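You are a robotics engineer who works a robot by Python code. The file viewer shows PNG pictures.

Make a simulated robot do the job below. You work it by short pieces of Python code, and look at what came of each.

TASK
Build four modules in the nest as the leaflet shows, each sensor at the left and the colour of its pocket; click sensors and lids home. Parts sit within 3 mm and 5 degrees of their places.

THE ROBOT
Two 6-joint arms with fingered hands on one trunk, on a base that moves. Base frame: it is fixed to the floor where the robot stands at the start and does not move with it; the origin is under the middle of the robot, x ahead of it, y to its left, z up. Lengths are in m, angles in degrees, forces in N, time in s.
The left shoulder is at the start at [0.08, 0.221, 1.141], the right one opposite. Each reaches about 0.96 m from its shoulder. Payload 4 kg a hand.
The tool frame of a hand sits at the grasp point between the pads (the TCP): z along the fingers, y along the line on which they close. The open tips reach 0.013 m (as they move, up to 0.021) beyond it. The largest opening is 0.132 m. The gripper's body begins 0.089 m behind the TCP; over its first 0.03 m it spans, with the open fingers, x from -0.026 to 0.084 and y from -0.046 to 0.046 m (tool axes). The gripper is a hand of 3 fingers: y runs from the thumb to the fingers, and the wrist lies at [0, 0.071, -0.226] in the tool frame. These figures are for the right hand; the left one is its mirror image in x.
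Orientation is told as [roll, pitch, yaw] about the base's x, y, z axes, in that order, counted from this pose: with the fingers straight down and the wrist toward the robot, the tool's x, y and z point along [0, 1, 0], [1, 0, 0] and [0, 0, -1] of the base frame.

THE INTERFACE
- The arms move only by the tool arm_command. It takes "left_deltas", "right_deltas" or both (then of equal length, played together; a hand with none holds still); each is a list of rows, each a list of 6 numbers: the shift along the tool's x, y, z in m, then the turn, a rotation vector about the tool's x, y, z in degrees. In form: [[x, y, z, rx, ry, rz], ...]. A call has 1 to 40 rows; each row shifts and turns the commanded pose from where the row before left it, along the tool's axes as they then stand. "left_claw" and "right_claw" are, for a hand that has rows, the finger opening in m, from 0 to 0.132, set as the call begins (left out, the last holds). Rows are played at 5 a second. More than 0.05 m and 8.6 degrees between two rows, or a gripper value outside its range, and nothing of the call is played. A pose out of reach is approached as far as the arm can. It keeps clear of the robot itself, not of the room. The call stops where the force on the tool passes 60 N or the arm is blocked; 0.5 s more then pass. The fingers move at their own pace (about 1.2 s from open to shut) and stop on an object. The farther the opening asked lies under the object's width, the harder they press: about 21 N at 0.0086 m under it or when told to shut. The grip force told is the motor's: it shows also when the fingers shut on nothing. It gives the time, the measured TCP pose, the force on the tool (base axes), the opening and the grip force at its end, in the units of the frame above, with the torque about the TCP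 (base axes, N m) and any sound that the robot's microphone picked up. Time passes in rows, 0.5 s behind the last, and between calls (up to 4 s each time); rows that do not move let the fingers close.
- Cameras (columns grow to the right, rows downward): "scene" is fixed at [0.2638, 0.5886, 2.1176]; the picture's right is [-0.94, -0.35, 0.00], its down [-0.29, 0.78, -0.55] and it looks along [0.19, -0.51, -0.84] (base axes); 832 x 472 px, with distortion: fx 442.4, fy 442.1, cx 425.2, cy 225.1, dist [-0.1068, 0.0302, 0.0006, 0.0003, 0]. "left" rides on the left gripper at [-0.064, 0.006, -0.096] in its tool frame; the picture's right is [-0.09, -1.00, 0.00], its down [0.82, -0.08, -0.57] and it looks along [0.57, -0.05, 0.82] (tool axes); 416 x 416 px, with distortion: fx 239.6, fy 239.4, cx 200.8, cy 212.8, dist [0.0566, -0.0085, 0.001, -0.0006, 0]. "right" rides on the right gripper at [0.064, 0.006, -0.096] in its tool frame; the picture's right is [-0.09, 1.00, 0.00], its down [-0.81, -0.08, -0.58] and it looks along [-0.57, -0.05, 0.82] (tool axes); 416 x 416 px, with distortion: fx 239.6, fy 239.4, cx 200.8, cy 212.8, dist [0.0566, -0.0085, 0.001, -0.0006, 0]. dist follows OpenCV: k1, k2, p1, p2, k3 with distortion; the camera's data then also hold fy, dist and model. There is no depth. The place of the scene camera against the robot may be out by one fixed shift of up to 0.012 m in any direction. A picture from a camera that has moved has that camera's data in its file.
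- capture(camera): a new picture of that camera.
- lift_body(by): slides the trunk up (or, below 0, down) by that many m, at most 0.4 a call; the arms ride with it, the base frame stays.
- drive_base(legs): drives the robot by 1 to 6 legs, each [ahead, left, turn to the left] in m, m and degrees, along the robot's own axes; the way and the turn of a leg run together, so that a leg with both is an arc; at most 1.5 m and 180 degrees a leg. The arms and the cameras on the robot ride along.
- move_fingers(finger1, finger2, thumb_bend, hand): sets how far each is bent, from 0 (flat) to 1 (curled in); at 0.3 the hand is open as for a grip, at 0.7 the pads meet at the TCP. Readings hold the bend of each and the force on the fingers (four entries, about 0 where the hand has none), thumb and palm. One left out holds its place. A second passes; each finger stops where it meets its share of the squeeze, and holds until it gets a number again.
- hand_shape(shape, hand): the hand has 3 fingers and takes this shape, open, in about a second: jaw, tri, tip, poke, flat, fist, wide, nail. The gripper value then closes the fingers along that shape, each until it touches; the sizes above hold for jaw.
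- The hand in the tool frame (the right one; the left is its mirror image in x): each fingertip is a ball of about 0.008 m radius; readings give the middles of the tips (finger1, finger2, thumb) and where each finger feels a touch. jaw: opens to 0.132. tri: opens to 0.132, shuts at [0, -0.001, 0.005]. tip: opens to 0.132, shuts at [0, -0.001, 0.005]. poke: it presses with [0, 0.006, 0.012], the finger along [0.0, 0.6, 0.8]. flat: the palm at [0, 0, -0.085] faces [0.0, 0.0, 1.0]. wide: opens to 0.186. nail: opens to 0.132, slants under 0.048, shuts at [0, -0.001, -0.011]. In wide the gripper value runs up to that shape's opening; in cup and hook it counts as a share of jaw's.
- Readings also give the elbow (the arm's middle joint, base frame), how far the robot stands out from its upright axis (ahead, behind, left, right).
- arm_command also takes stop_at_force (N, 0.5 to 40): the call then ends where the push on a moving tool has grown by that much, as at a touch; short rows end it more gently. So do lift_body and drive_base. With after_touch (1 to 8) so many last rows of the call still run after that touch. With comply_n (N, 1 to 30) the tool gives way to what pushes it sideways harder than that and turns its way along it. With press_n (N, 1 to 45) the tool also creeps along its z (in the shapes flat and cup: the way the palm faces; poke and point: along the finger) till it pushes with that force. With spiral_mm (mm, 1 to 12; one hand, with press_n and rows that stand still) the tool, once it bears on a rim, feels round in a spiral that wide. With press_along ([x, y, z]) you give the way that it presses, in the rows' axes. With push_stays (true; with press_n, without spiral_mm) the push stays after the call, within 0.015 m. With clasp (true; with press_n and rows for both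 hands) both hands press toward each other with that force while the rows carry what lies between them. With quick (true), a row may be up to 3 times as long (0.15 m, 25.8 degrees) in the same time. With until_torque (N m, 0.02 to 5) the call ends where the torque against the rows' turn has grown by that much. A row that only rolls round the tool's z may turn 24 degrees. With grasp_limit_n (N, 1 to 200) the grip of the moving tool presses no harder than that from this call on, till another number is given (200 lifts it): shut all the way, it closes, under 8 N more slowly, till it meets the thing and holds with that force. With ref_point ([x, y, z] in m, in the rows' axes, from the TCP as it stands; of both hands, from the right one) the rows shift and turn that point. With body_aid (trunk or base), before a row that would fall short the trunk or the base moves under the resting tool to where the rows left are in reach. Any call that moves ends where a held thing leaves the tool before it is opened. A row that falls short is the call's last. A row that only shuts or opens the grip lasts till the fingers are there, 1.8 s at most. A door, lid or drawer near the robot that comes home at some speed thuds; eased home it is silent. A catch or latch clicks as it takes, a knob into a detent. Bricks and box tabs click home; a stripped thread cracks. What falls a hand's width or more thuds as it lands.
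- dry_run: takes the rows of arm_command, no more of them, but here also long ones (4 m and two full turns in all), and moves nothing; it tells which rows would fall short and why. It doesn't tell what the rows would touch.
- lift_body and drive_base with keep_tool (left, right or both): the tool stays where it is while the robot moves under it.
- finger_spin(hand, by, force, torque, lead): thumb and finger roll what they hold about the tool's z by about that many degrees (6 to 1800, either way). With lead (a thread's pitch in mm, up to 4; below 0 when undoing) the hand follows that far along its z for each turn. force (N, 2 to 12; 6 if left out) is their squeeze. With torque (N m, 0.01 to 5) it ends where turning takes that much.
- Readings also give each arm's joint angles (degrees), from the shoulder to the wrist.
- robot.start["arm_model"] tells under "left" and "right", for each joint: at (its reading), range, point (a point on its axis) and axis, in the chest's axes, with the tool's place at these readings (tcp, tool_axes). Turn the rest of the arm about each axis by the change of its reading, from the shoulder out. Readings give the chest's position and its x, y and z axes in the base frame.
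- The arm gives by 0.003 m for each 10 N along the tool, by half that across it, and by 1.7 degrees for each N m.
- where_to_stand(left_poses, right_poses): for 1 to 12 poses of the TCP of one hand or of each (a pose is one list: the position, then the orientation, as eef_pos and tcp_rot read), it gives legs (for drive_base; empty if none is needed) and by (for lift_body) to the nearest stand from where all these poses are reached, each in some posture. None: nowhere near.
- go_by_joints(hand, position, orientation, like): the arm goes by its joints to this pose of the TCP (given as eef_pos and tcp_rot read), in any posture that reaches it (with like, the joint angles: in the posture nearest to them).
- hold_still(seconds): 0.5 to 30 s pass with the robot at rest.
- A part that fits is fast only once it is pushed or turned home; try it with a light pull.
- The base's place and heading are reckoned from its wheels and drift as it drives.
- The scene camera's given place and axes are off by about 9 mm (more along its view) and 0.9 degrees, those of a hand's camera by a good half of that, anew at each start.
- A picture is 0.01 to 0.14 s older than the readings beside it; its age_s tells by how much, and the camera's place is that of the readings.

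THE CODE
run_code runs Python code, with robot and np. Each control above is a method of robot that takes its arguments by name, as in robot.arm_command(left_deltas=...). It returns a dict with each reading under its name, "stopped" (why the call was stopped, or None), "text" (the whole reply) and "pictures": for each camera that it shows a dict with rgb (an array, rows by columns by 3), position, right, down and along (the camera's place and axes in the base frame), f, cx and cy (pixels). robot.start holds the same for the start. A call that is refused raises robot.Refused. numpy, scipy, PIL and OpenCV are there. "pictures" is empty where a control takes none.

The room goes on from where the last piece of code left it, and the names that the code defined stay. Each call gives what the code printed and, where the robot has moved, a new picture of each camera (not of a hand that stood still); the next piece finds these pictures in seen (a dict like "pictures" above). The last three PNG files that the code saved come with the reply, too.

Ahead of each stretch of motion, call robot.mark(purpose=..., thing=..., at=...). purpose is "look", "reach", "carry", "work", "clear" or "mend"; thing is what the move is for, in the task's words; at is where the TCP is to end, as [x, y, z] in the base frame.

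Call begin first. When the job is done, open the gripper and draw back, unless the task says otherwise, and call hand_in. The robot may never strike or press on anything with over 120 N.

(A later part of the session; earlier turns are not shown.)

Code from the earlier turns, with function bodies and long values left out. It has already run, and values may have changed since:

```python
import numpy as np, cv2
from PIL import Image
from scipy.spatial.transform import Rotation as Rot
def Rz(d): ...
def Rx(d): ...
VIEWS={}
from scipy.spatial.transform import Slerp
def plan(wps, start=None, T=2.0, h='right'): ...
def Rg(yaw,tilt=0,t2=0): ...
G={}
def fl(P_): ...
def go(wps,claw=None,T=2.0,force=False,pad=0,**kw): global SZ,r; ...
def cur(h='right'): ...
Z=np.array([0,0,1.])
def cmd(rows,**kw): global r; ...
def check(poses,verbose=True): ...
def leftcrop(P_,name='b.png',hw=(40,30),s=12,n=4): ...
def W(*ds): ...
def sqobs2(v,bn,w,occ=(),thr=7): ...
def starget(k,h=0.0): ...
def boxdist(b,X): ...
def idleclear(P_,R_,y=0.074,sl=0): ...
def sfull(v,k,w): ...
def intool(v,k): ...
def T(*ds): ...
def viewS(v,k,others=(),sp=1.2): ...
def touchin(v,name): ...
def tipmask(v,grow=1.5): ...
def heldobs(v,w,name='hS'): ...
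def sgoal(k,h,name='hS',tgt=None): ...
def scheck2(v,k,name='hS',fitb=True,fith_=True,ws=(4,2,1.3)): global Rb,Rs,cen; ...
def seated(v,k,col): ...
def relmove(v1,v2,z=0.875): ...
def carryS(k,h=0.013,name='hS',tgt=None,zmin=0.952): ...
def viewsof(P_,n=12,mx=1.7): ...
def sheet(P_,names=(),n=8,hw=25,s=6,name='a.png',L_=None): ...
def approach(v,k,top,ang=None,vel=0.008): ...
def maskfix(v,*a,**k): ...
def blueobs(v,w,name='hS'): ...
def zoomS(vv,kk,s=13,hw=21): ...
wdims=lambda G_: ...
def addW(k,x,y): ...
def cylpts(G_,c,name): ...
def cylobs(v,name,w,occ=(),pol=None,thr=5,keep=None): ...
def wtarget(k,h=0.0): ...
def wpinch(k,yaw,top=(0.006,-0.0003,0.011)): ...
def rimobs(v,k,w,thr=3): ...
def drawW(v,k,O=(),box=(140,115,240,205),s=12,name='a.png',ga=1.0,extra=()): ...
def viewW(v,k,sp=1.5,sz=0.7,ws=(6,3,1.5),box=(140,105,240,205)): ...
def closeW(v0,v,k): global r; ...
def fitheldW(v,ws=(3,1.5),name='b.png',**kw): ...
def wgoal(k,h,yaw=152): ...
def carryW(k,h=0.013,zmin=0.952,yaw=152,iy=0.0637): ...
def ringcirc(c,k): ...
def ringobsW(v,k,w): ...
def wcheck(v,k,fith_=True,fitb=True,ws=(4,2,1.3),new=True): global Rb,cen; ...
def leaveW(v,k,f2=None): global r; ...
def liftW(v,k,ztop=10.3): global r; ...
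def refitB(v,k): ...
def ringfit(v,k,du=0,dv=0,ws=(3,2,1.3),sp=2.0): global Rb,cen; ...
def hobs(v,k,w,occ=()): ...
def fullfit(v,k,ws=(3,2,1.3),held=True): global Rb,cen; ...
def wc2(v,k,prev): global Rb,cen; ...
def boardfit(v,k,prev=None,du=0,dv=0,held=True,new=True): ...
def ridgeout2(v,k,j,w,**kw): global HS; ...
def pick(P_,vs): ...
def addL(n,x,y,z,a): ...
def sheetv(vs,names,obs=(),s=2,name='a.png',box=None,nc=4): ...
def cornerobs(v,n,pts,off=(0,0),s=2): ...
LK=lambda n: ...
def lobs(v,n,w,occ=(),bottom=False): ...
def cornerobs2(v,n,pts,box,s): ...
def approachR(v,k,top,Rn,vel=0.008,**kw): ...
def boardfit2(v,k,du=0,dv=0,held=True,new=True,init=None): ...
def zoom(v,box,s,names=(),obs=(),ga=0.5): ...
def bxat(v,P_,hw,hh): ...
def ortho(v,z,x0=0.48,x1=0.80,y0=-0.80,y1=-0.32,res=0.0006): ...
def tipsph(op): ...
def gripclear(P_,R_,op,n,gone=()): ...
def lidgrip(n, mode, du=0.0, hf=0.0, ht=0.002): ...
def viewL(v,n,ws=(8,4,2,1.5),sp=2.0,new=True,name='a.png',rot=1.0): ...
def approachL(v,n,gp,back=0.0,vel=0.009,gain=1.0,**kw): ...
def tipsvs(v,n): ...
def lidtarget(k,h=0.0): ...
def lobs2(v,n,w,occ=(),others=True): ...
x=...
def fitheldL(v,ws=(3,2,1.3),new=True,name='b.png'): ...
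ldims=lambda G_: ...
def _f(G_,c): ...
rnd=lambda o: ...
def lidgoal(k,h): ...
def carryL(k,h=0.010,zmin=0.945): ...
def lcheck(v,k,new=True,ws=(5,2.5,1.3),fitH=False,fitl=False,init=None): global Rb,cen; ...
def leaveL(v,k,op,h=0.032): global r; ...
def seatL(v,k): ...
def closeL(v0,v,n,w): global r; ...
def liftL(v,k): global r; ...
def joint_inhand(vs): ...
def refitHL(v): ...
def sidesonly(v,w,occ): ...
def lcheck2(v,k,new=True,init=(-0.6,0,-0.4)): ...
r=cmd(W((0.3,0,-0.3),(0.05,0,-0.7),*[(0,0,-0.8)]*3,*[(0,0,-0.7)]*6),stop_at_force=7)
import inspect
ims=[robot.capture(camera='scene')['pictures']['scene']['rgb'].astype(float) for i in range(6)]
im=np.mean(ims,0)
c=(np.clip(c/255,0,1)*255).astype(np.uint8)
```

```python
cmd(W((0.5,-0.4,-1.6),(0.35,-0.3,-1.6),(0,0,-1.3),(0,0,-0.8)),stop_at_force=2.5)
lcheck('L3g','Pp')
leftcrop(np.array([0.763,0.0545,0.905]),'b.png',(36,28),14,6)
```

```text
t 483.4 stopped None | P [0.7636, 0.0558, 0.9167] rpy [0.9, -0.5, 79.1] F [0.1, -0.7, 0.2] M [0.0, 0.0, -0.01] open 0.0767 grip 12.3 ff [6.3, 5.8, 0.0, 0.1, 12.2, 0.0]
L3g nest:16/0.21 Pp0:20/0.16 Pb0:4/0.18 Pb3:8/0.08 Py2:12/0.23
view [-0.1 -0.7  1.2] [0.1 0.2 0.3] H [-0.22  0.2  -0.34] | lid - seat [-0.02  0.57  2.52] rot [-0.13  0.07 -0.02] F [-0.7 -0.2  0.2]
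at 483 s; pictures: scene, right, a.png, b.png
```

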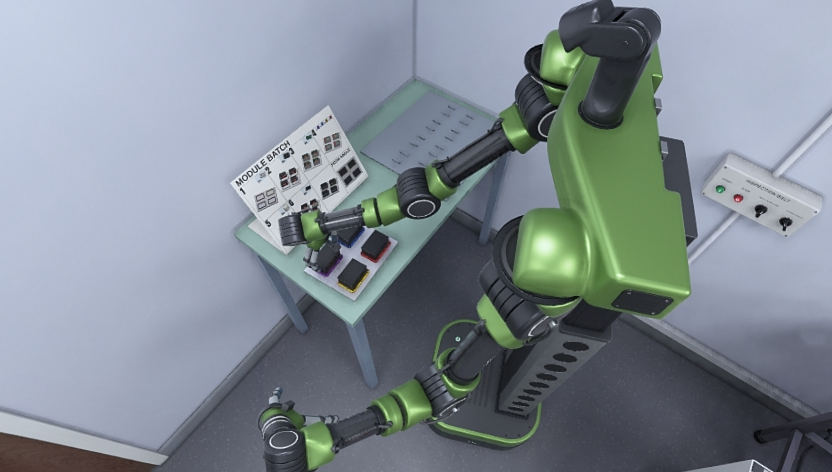

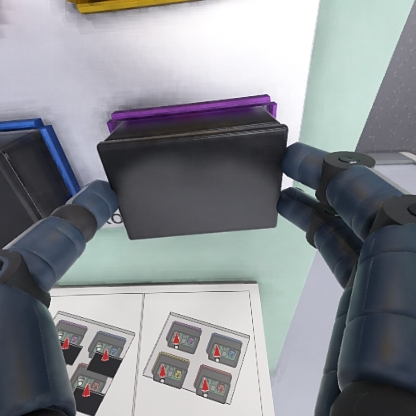

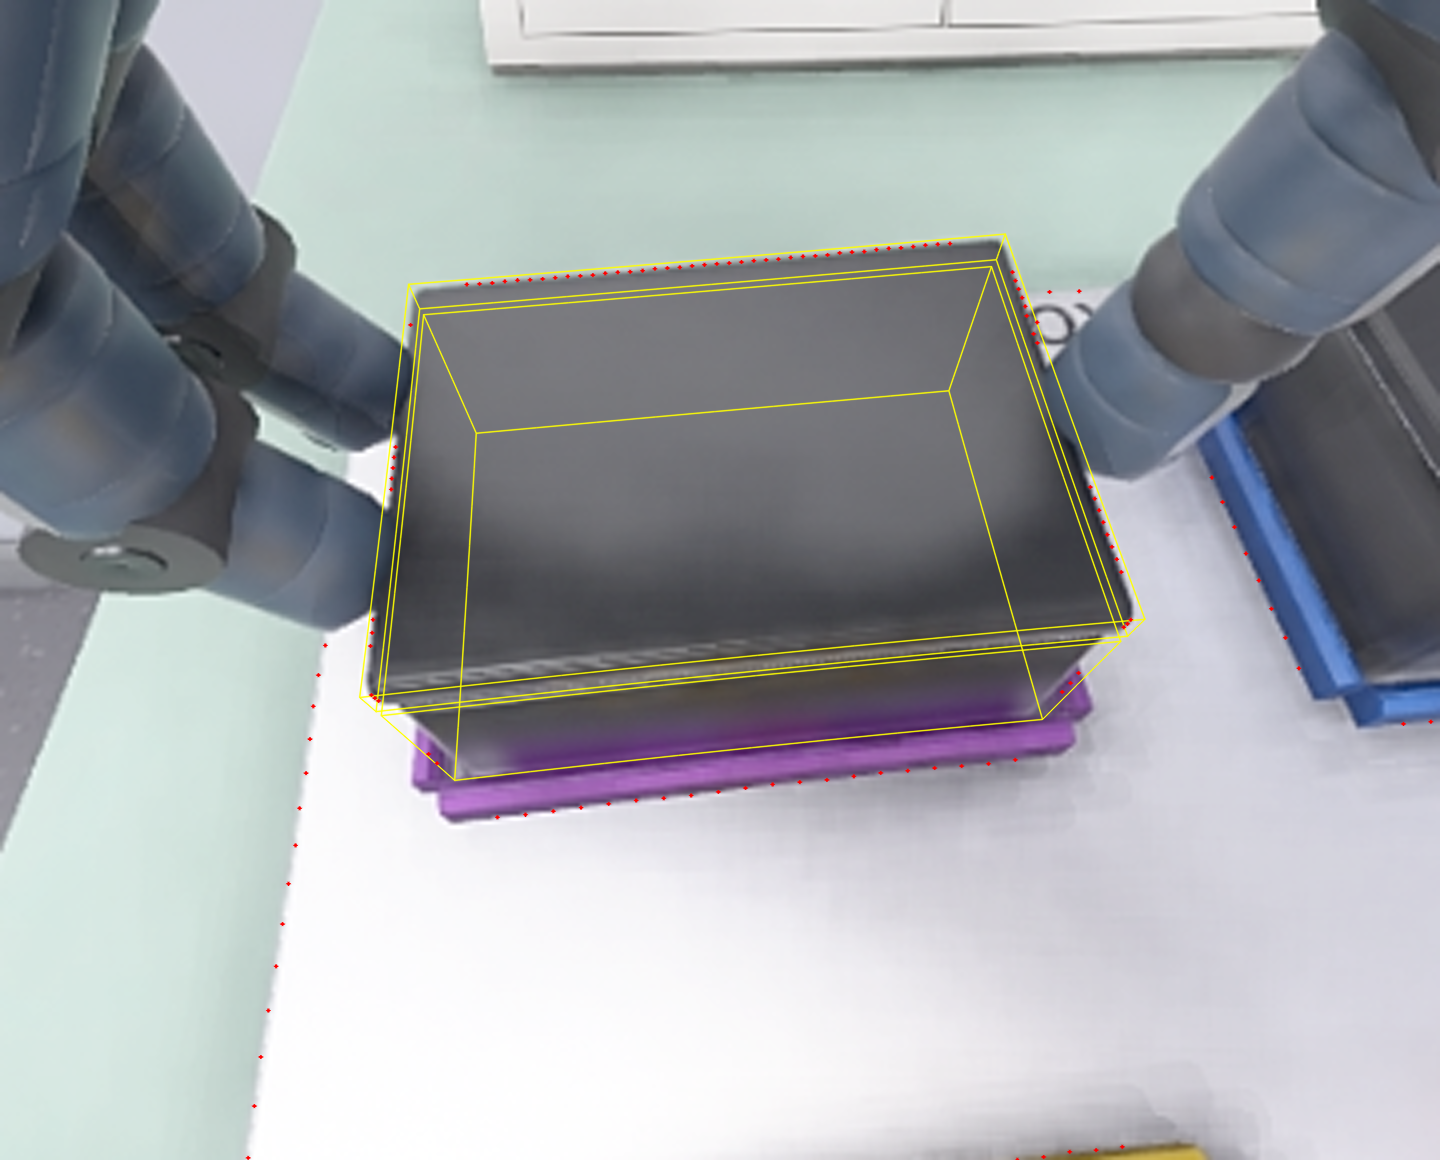

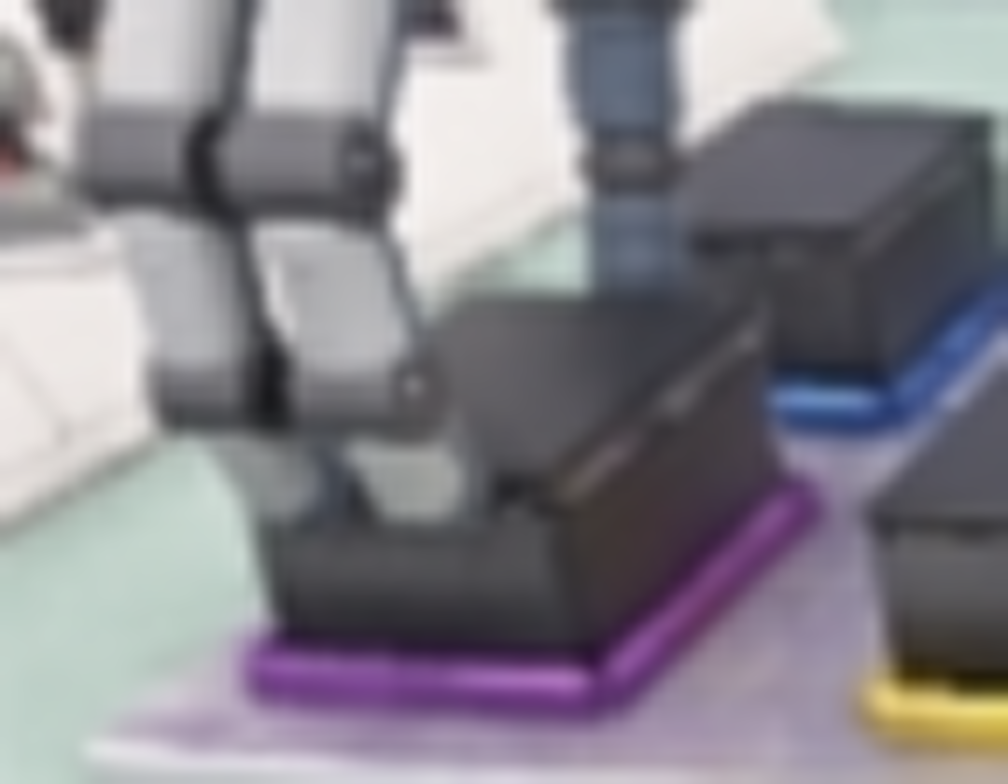

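```python
robot.mark(purpose='work',thing='lid',at=fl(cur()[0]-Z*0.003))
cmd(W((0,-0.25,-0.5),(0,-0.15,-0.6),*[(0,0,-0.7)]*7),stop_at_force=7)
print(r['text'][:600])
lcheck('L3h','Pp'); refitHL('L3h')
leftcrop(np.array([0.763,0.0545,0.905]),'b.png',(36,28),14,6)
```

```text
t 485.6 stopped stopped in row 8 (right hand): the force on the tool changed by as much as was asked; the commanded pose now lies on the row's line, as far along as the tool got | P [0.7639, 0.056, 0.9176] rpy [1.0, -0.6, 79.1] F [-2.8, 0.0, 3.0] M [0.05, -0.01, -0.02] open 0.0766 grip 11.8 ff [6.2, 5.6, 0.0, 0.1, 12.3, 0.0]
   > heard: snap
   > stopped in row 8 (right hand): the force on the tool changed by as much as was asked; the commanded pose now lies on the row's line, as far along as the tool got
time_s: 485.6
left_eef_pos: [0.5624, 0.4947, 1.0542]
left_tcp_rot: [26.9, 2.3, 173.8]
left_force: [-0.2, 0.1, -0.8]
left_moment: [-0.02, -0.03, 0.01]
left_opening: 0.1319
left_finger_force: 0.0
left_shape: jaw
left_bend: [0.3, 0.3, 0.3]
left_finger forces: [0.1, 0.1, 0.1, 0.0, 0.0, 0.0]
left_fingertips: [[-0.0118, 0.0741, 0.0054], [0.0119, 0.0736, 0.0056], [0.0001, -0.0747, 0.0041]]
left_joint angles: [41.6, 14.2, 0.0, 100.2, 49.5, -100.4, 150.0]
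left_elbow: [0.2772, 0.3536, 1.1471]
right_eef_pos: [0.7639, 0.056, 0.9176]
right_tcp_rot: [1.0, -0.6, 79.1]
right_force: [-2.8, 0.0, 3.0]
right_mome
L3h nest:16/0.20 Pp0:20/0.22 Pb0:4/0.14 Pb3:7/0.30 Py2:10/0.29
view [-0.3 -0.9 -0.4] [0.1 0.2 0.3] H [-0.22  0.2  -0.34] | lid - seat [ 0.22 -0.16  0.92] rot [-0.12 -0.02 -0.01] F [-0.5  2.8  3. ]
slip [-0.23 -0.11  0.36  0.05 -0.   -0.1 ]
at 486 s; pictures: scene, a.png, b.png
```

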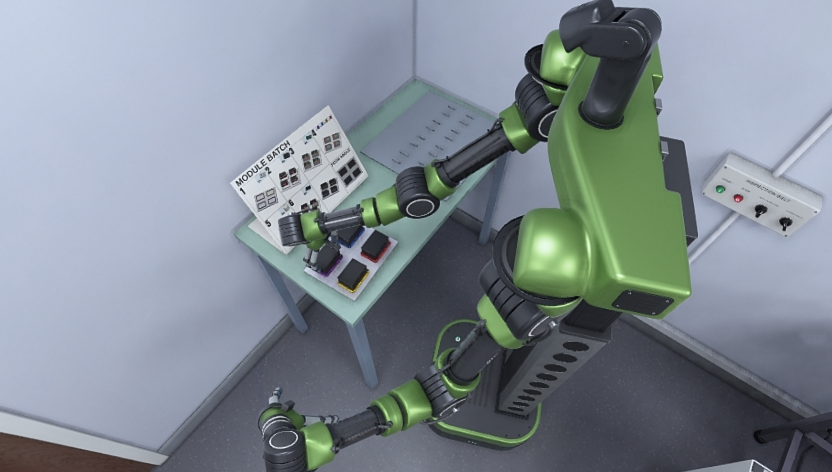

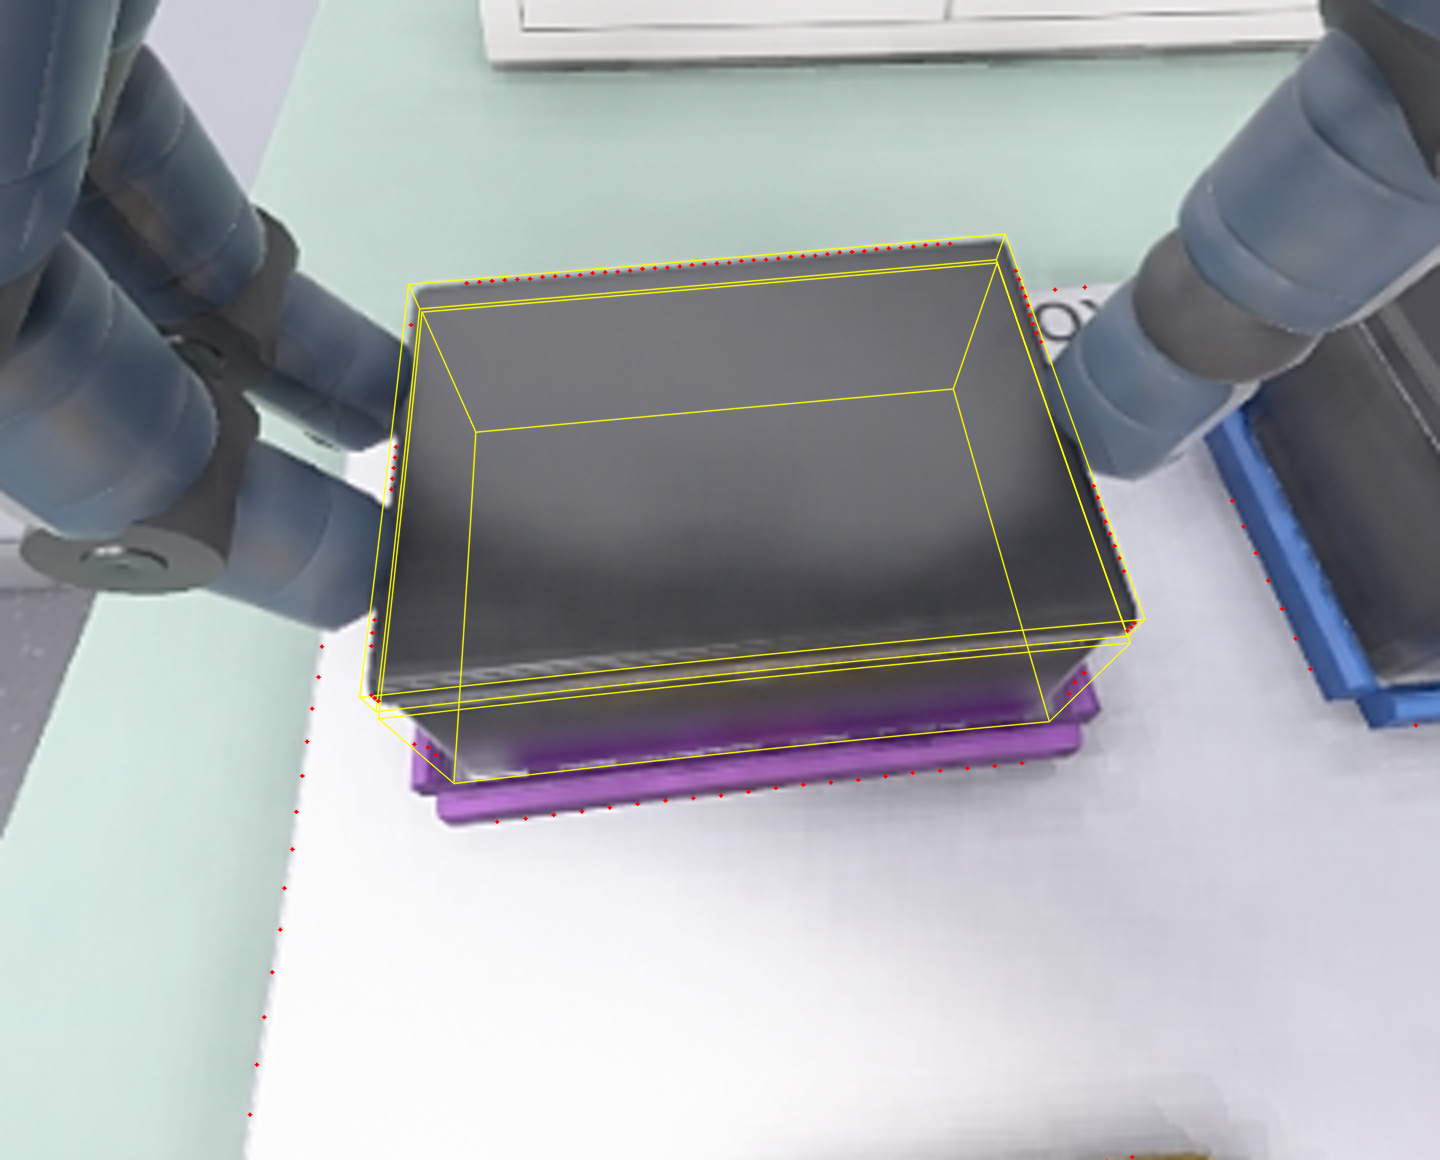

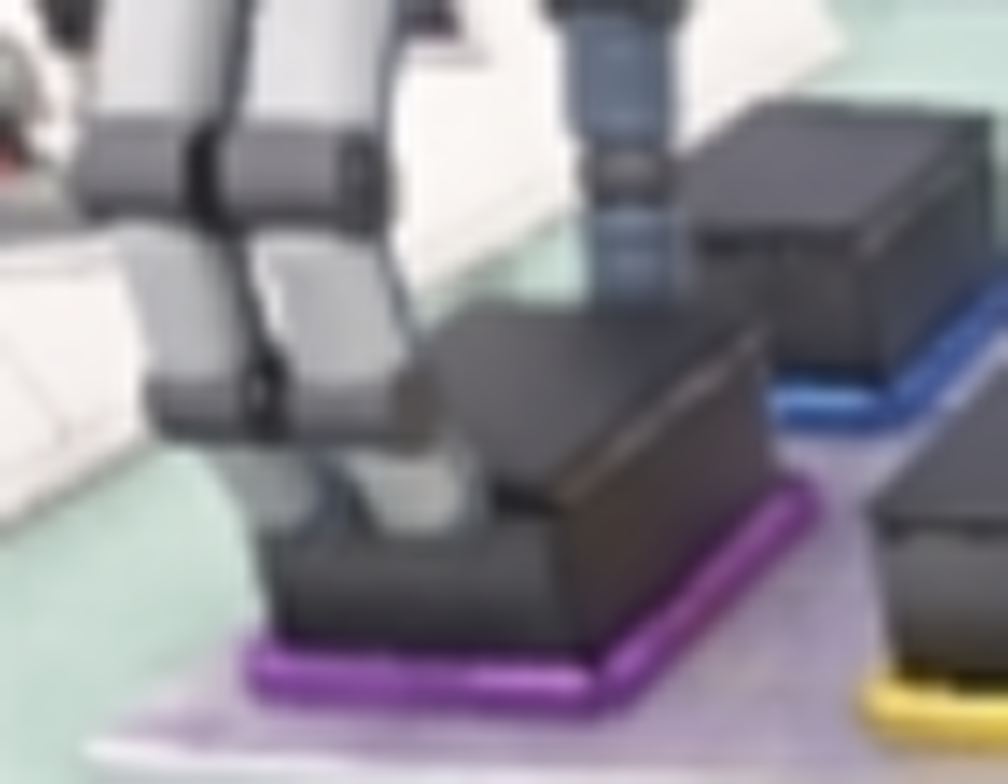

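```python
leaveL('L3i','Pp',0.096)
leftcrop(np.array([0.70,0.0,0.89]),'b.png',(62,45),10,8)
```

```text
t 488.0 stopped None | P [0.7622, 0.0541, 0.9488] rpy [0.9, -0.5, 79.1] F [0.5, -0.5, 1.0] M [-0.01, 0.01, 0.01] open 0.0963 grip 0.0 ff [0.1, 0.0, 0.0, 0.0, 0.0, 0.0]
L3i nest:29/0.13 Pp0:16/0.10 Pb0:8/0.33 Pb3:10/0.23 Py2:18/0.15 Pr2:3/0.08 Pr3:1/0.14
L3i LPPp:98/0.07
view [ 0.5  1.  -0.4] [0.1 0.2 0.3] lid vs seat {'t0': np.float64(-0.11), 't1': np.float64(-0.3), 't2': np.float64(1.08), 'r0': np.float64(-0.03), 'r1': np.float64(0.02), 'r2': np.float64(-0.28)} [0.2 0.2 0.3 0.8 0.8 0.4]
at 488 s; pictures: scene, right, a.png, b.png
```

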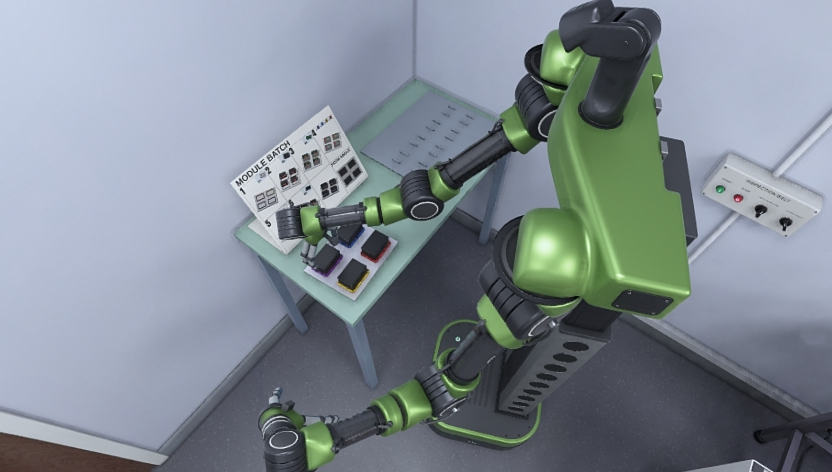

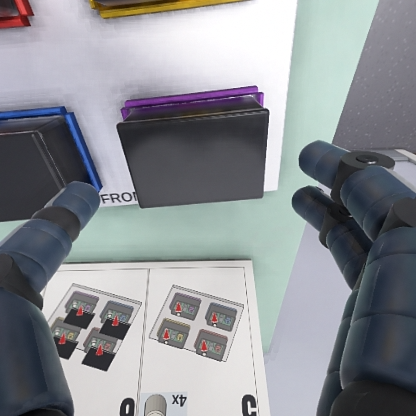

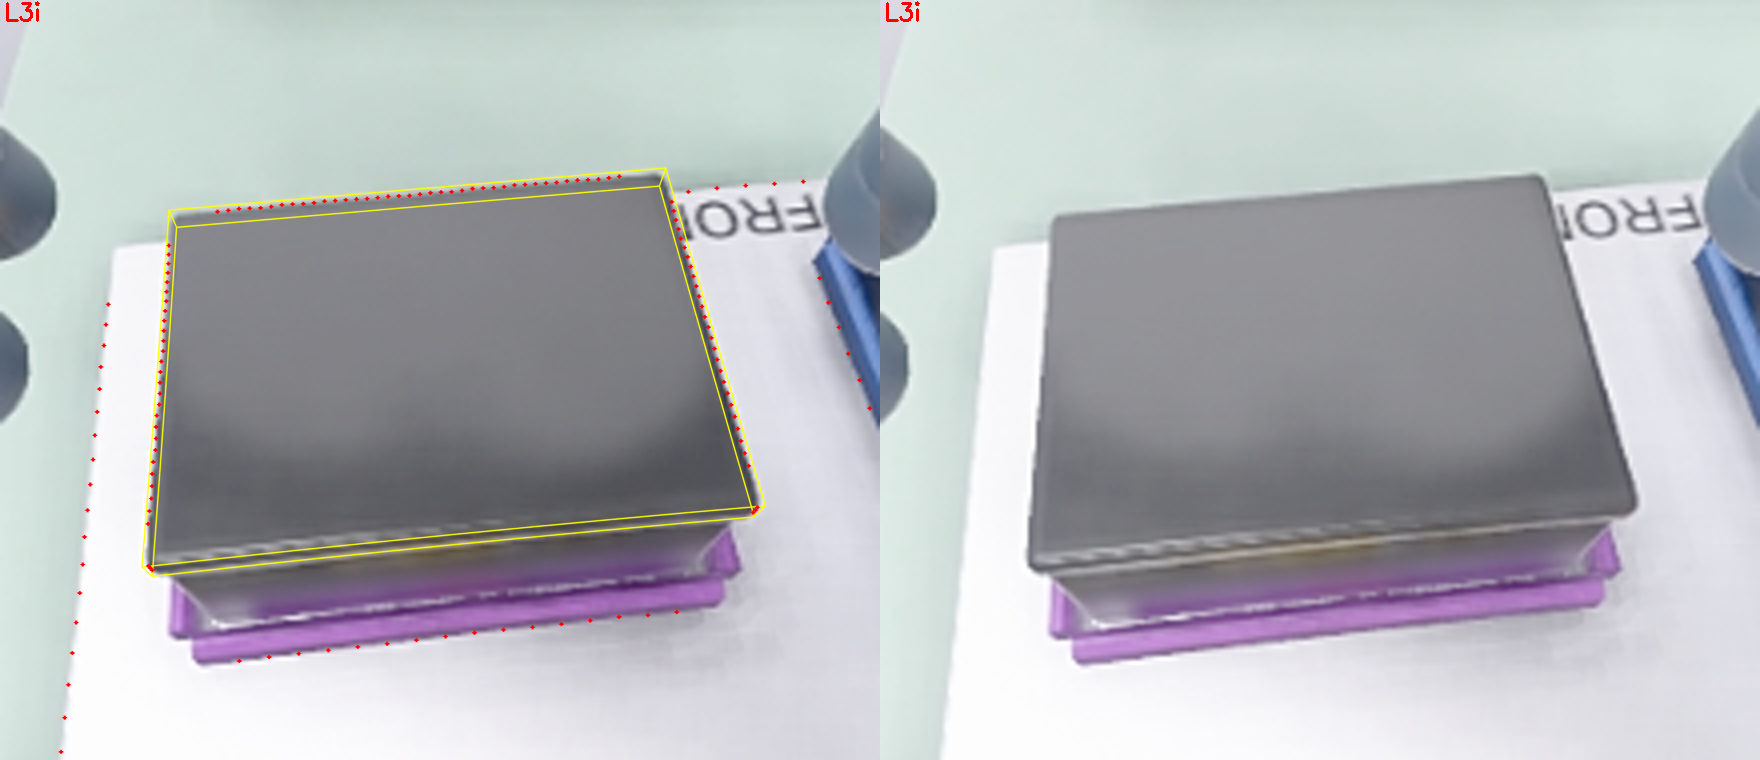

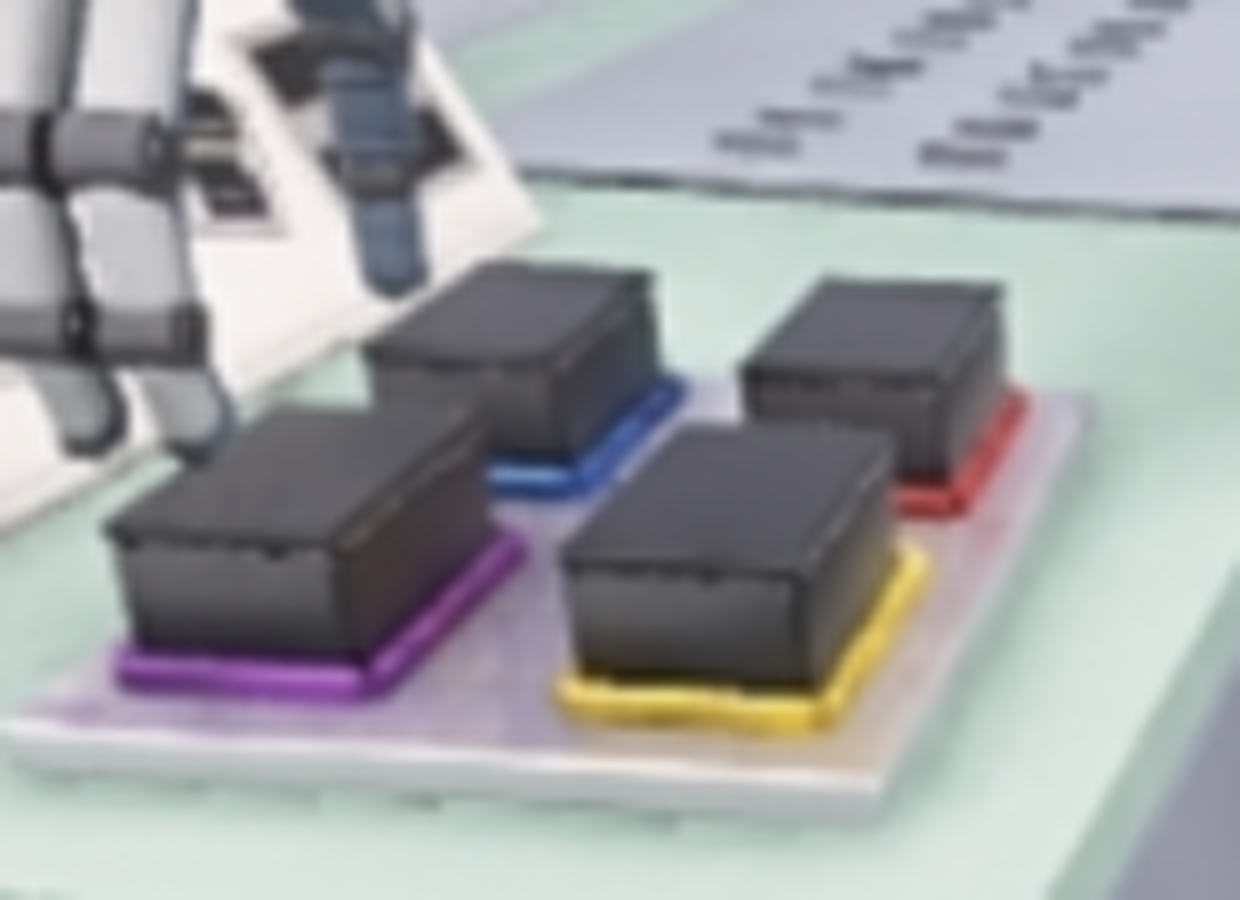

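```python
P0,R0c=cur()
for tgt in [(0.66,-0.12,1.04),(0.62,-0.15,1.05),(0.60,-0.18,1.06),(0.66,-0.05,1.05)]:
    for yaw in (79,60):
        for tilt in (0,15):
            Rt=Rz(yaw-79.1)@R0c@Rx(tilt)
            mid=(np.array([0.745,0.035,0.975]),R0c@Rx(tilt*0.3),0.02)
            st_,poses=plan([mid,(np.array(tgt),Rt,0.03)],T=2.0)
            print(tgt,yaw,tilt,end=' '); w,qs=check(poses)
```

```text
(yaw, tilt=0, t2=0)
(0.66, -0.12, 1.04) 79 0 rows 11 margins [ 85  79  44 -13  97  84  19] max step 7.7 room 0.148 q_end [  -9   13    0  103  -45 -128  -88]
(0.66, -0.12, 1.04) 79 15 rows 11 margins [ 85  82  52 -14  97  82  18] max step 6.7 room 0.148 q_end [ -15   16    0   95  -61 -129  -90]
(0.66, -0.12, 1.04) 60 0 rows 11 margins [ 85  82  47 -23  97 100  19] max step 7.5 room 0.148 q_end [  -7   16    0  100  -42 -138  -72]
(0.66, -0.12, 1.04) 60 15 rows 11 margins [ 85  87  59 -26  97  95  18] max step 5.8 room 0.148 q_end [ -12   21    0   88  -57 -141  -77]
(0.62, -0.15, 1.05) 79 0 rows 12 margins [ 85  73  34 -14  97  78  19] max step 8.4 room 0.148 q_end [  -6    7    0  113  -47 -129  -94]
(0.62, -0.15, 1.05) 79 15 rows 12 margins [ 85  76  41 -15  97  76  18] max step 7.6 room 0.148 q_end [ -13   10    0  106  -64 -130  -96]
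(0.62, -0.15, 1.05) 60 0 rows 12 margins [ 85  76  37 -24  97  93  19] max step 8.2 room 0.148 q_end [  -4   10    0  110  -46 -139  -79]
(0.62, -0.15, 1.05) 60 15 rows 12 margins [ 85  80  47 -27  97  87  18] max step 6.9 room 0.148 q_end [ -10   14    0  100  -62 -142  -85]
(0.6, -0.18, 1.06) 79 0 rows 13 margins [ 85  70  28 -14  97  73  19] max step 8.6 room 0.148 q_end [  -3    4    0  119  -49 -128  -99]
(0.6, -0.18, 1.06) 79 15 rows 13 margins [ 85  72  35 -15  97  71  18] max step 8.0 room 0.148 q_end [ -10    6    0  112  -65 -129 -101]
(0.6, -0.18, 1.06) 60 0 rows 13 margins [ 85  73  32 -24  97  87  19] max step 8.4 room 0.148 q_end [  -1    7    0  115  -48 -139  -85]
(0.6, -0.18, 1.06) 60 15 rows 13 margins [ 85  77  41 -26  97  81  18] max step 7.3 room 0.148 q_end [  -7   11    0  106  -66 -141  -91]
(0.66, -0.05, 1.05) 79 0 rows 9 margins [ 85  83  48 -18  97  90  19] max step 8.7 room 0.148 q_end [ -17   17    0   99  -45 -133  -82]
(0.66, -0.05, 1.05) 79 15 rows 9 margins [ 84  87  58 -20  97  87  18] max step 7.3 room 0.148 q_end [ -22   21    0   89  -60 -135  -85]
(0.66, -0.05, 1.05) 60 0 rows 9 margins [ 85  85  51 -28  97 109  19] max step 8.1 room 0.148 q_end [ -15   19    0   96  -39 -143  -63]
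(0.66, -0.05, 1.05) 60 15 rows 9 margins [ 85  91  64 -31  97 103  18] max step 6.1 room 0.148 q_end [ -19   25    0   83  -53 -146  -69]
at 488 s; pictures: none, as the robot has not moved
```

```python
for tgt in [(0.64,-0.12,1.04),(0.62,-0.16,1.05)]:
    for yaw in (79,100,110):
        for tl in (0,15,-15):
            Rt=Rg(yaw,tl)
            sl=Slerp([0,1],Rot.from_matrix(np.array([R0c,Rt])))
            mid=(np.array([0.742,0.03,0.972]),sl(0.25).as_matrix(),0.02)
            st_,poses=plan([mid,(np.array(tgt),Rt,0.03)],T=2.0)
            print(tgt,yaw,tl,end=' '); w,qs=check(poses)
```

```text
(0.64, -0.12, 1.04) 79 0 rows 11 margins [ 85  76  40 -14  97  84  19] max step 8.1 room 0.148 q_end [ -10   10    0  107  -46 -129  -88]
(0.64, -0.12, 1.04) 79 15 rows 11 margins [85 69 31 -7 97 95 20] max step 9.4 room 0.148 q_end [ -14    3    0  116  -49 -121  -77]
(0.64, -0.12, 1.04) 79 -15 rows 11 margins [ 85  83  51 -20  97  75  18] max step 6.9 room 0.148 q_end [  -7   17    0   96  -45 -135  -97]
(0.64, -0.12, 1.04) 100 0 rows 11 margins [85 73 35 -4 97 69 19] max step 8.7 room 0.148 q_end [ -11    7    0  112  -45 -117 -103]
(0.64, -0.12, 1.04) 100 15 rows 11 margins [85 64 26 -1 92 80 20] max step 10.3 room 0.148 q_end [ -13   -2    0  121  -44 -107  -92]
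(0.64, -0.12, 1.04) 100 -15 rows 11 margins [85 81 47 -9 97 59 18] max step 7.2 room 0.148 q_end [ -10   15    0  100  -48 -124 -113]
(0.64, -0.12, 1.04) 110 0 rows 11 margins [85 71 33 -1 96 62 20] max step 9.1 room 0.148 q_end [ -11    5    0  114  -44 -111 -110]
(0.64, -0.12, 1.04) 110 15 rows 11 margins [85 62 24  1 85 72 20] max step 10.7 room 0.148 q_end [ -11   -4    0  123  -40 -100 -100]
(0.64, -0.12, 1.04) 110 -15 rows 11 margins [85 79 45 -5 97 53 19] max step 7.6 room 0.148 q_end [ -12   13    0  102  -48 -119 -119]
(0.62, -0.16, 1.05) 79 0 rows 12 margins [ 85  73  33 -13  97  78  19] max step 8.6 room 0.148 q_end [  -5    7    0  114  -48 -128  -94]
(0.62, -0.16, 1.05) 79 15 rows 12 margins [85 64 25 -7 97 90 20] max step 9.9 room 0.148 q_end [  -9   -2    0  122  -49 -119  -82]
(0.62, -0.16, 1.05) 79 -15 rows 12 margins [ 85  80  44 -20  97  68  18] max step 7.4 room 0.148 q_end [  -2   14    0  103  -48 -135 -104]
(0.62, -0.16, 1.05) 100 0 rows 12 margins [85 69 29 -4 97 63 20] max step 9.2 room 0.148 q_end [  -6    3    0  118  -45 -116 -109]
(0.62, -0.16, 1.05) 100 15 rows 12 margins [85 60 20 -1 90 75 21] max step 10.7 room 0.148 q_end [  -7   -6    0  127  -43 -105  -97]
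(0.62, -0.16, 1.05) 100 -15 rows 12 margins [85 77 40 -9 97 54 19] max step 7.7 room 0.148 q_end [  -6   11    0  107  -49 -124 -118]
(0.62, -0.16, 1.05) 110 0 rows 12 margins [85 67 27 -2 95 56 20] max step 9.5 room 0.148 q_end [  -6    1    0  120  -43 -110 -116]
(0.62, -0.16, 1.05) 110 15 rows 12 margins [85 58 18  1 83 67 21] max step 11.1 room 0.148 q_end [  -5   -8    0  129  -38  -98 -105]
(0.62, -0.16, 1.05) 110 -15 rows 12 margins [85 75 38 -5 97 47 19] max step 7.9 room 0.148 q_end [  -7    9    0  109  -48 -118 -125]
at 488 s; pictures: none, as the robot has not moved
```

```python
tgt=np.array([0.62,-0.16,1.04]); Rt=Rg(110,15)
sl=Slerp([0,1],Rot.from_matrix(np.array([R0c,Rt])))
mid=(np.array([0.738,0.018,0.970]),sl(0.33).as_matrix(),0.018,4.5)
robot.mark(purpose='clear',thing='modules',at=fl(tgt))
go([mid,(tgt,Rt,0.032)],claw=0.132)
ims=[robot.capture(camera='scene')['pictures']['scene']['rgb'].astype(float) for i in range(6)]
im=np.mean(ims,0)
Image.fromarray(np.clip(im[70:310,225:525],0,255).astype(np.uint8)).resize((300*4,240*4),Image.BICUBIC).save('a.png')
leftcrop(np.array([0.70,0.0,0.89]),'b.png',(62,45),10,8)
```

```text
rows 12 margins [85 57 20  2 81 68 20] max step 9.7 room 0.147 q_end [  -5   -9    0  127  -38  -96 -104]
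t 491.8 stopped None | P [0.6216, -0.1593, 1.0408] rpy [-15.1, 0.0, 110.0] F [0.3, 0.4, 0.9] M [0.01, -0.02, -0.02] open 0.1318 grip 0.1 ff [0.1, 0.0, 0.0, 0.0, 0.0, 0.1]
   err mm/deg [1.6 0.7 0.8] [ 0.03 -0.09  0.  ]
at 492 s; pictures: scene, right, a.png, b.png
```

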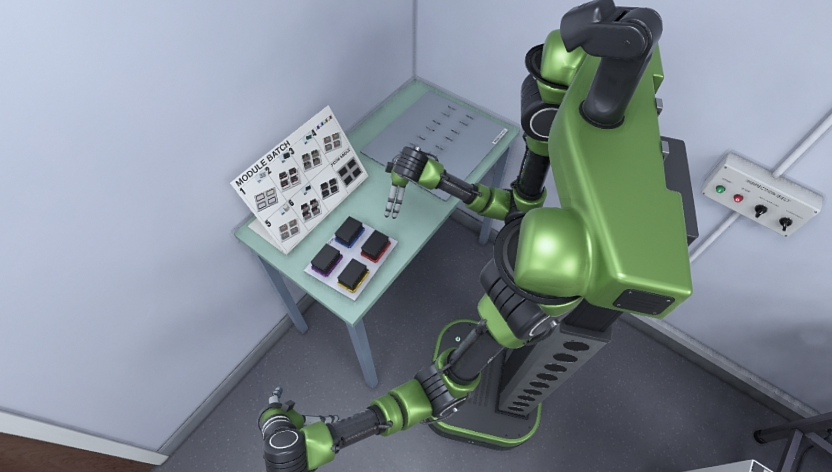

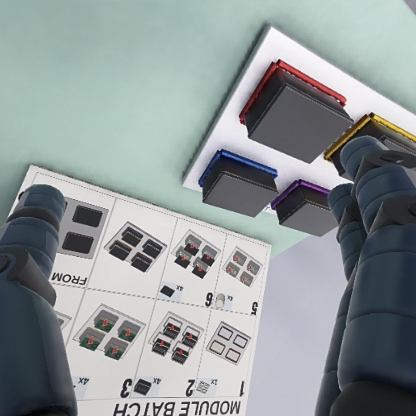

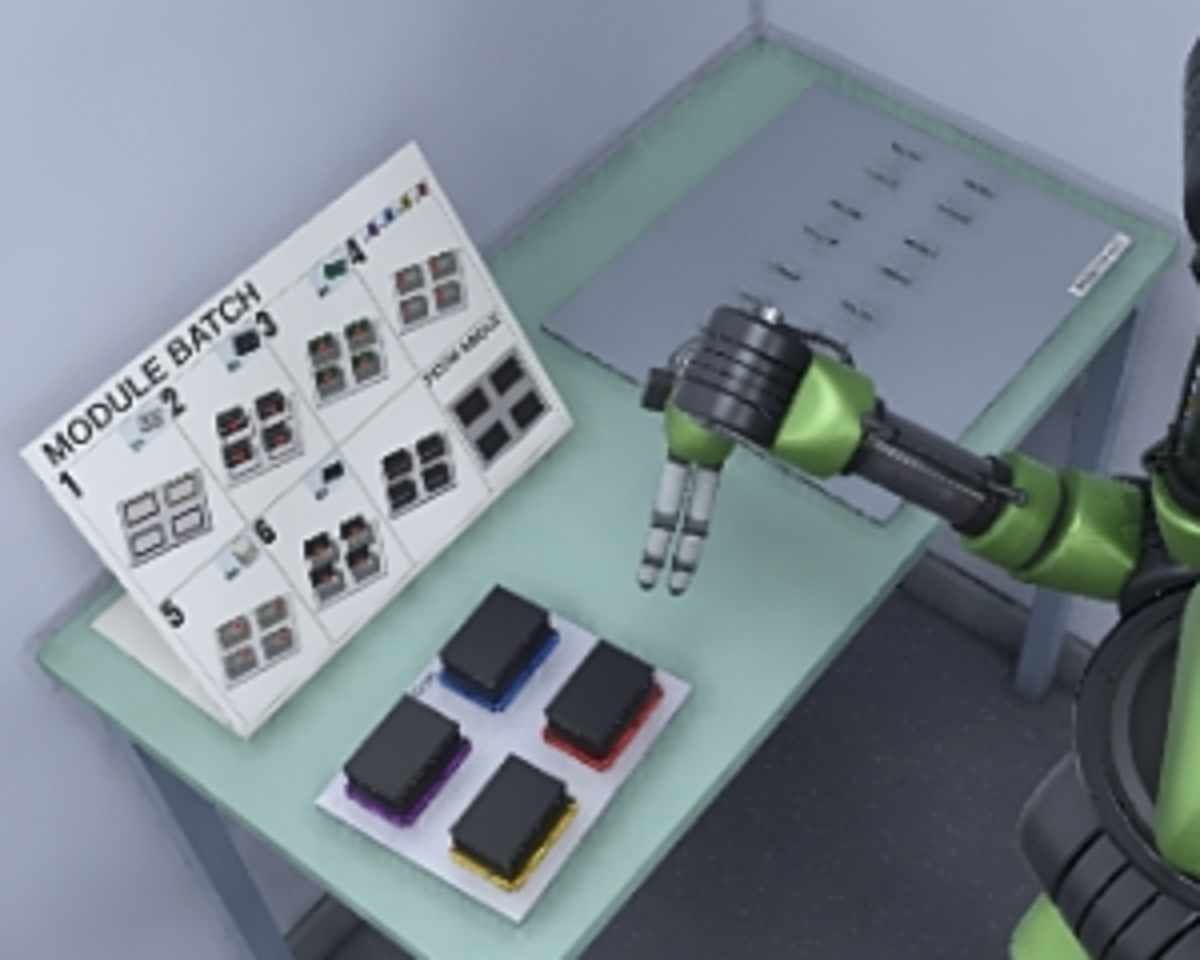

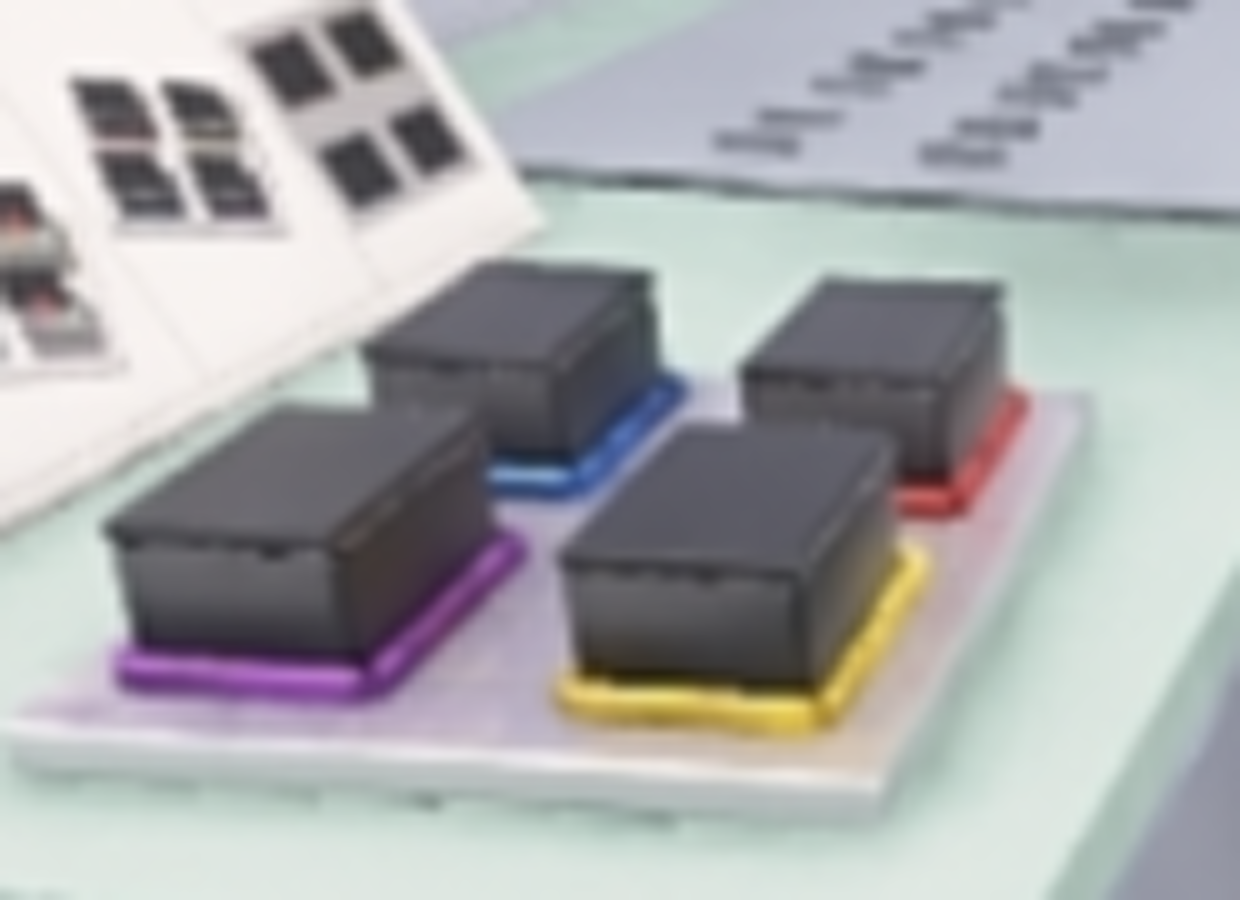

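Request:
hand_in()

```text
Handed in.
```

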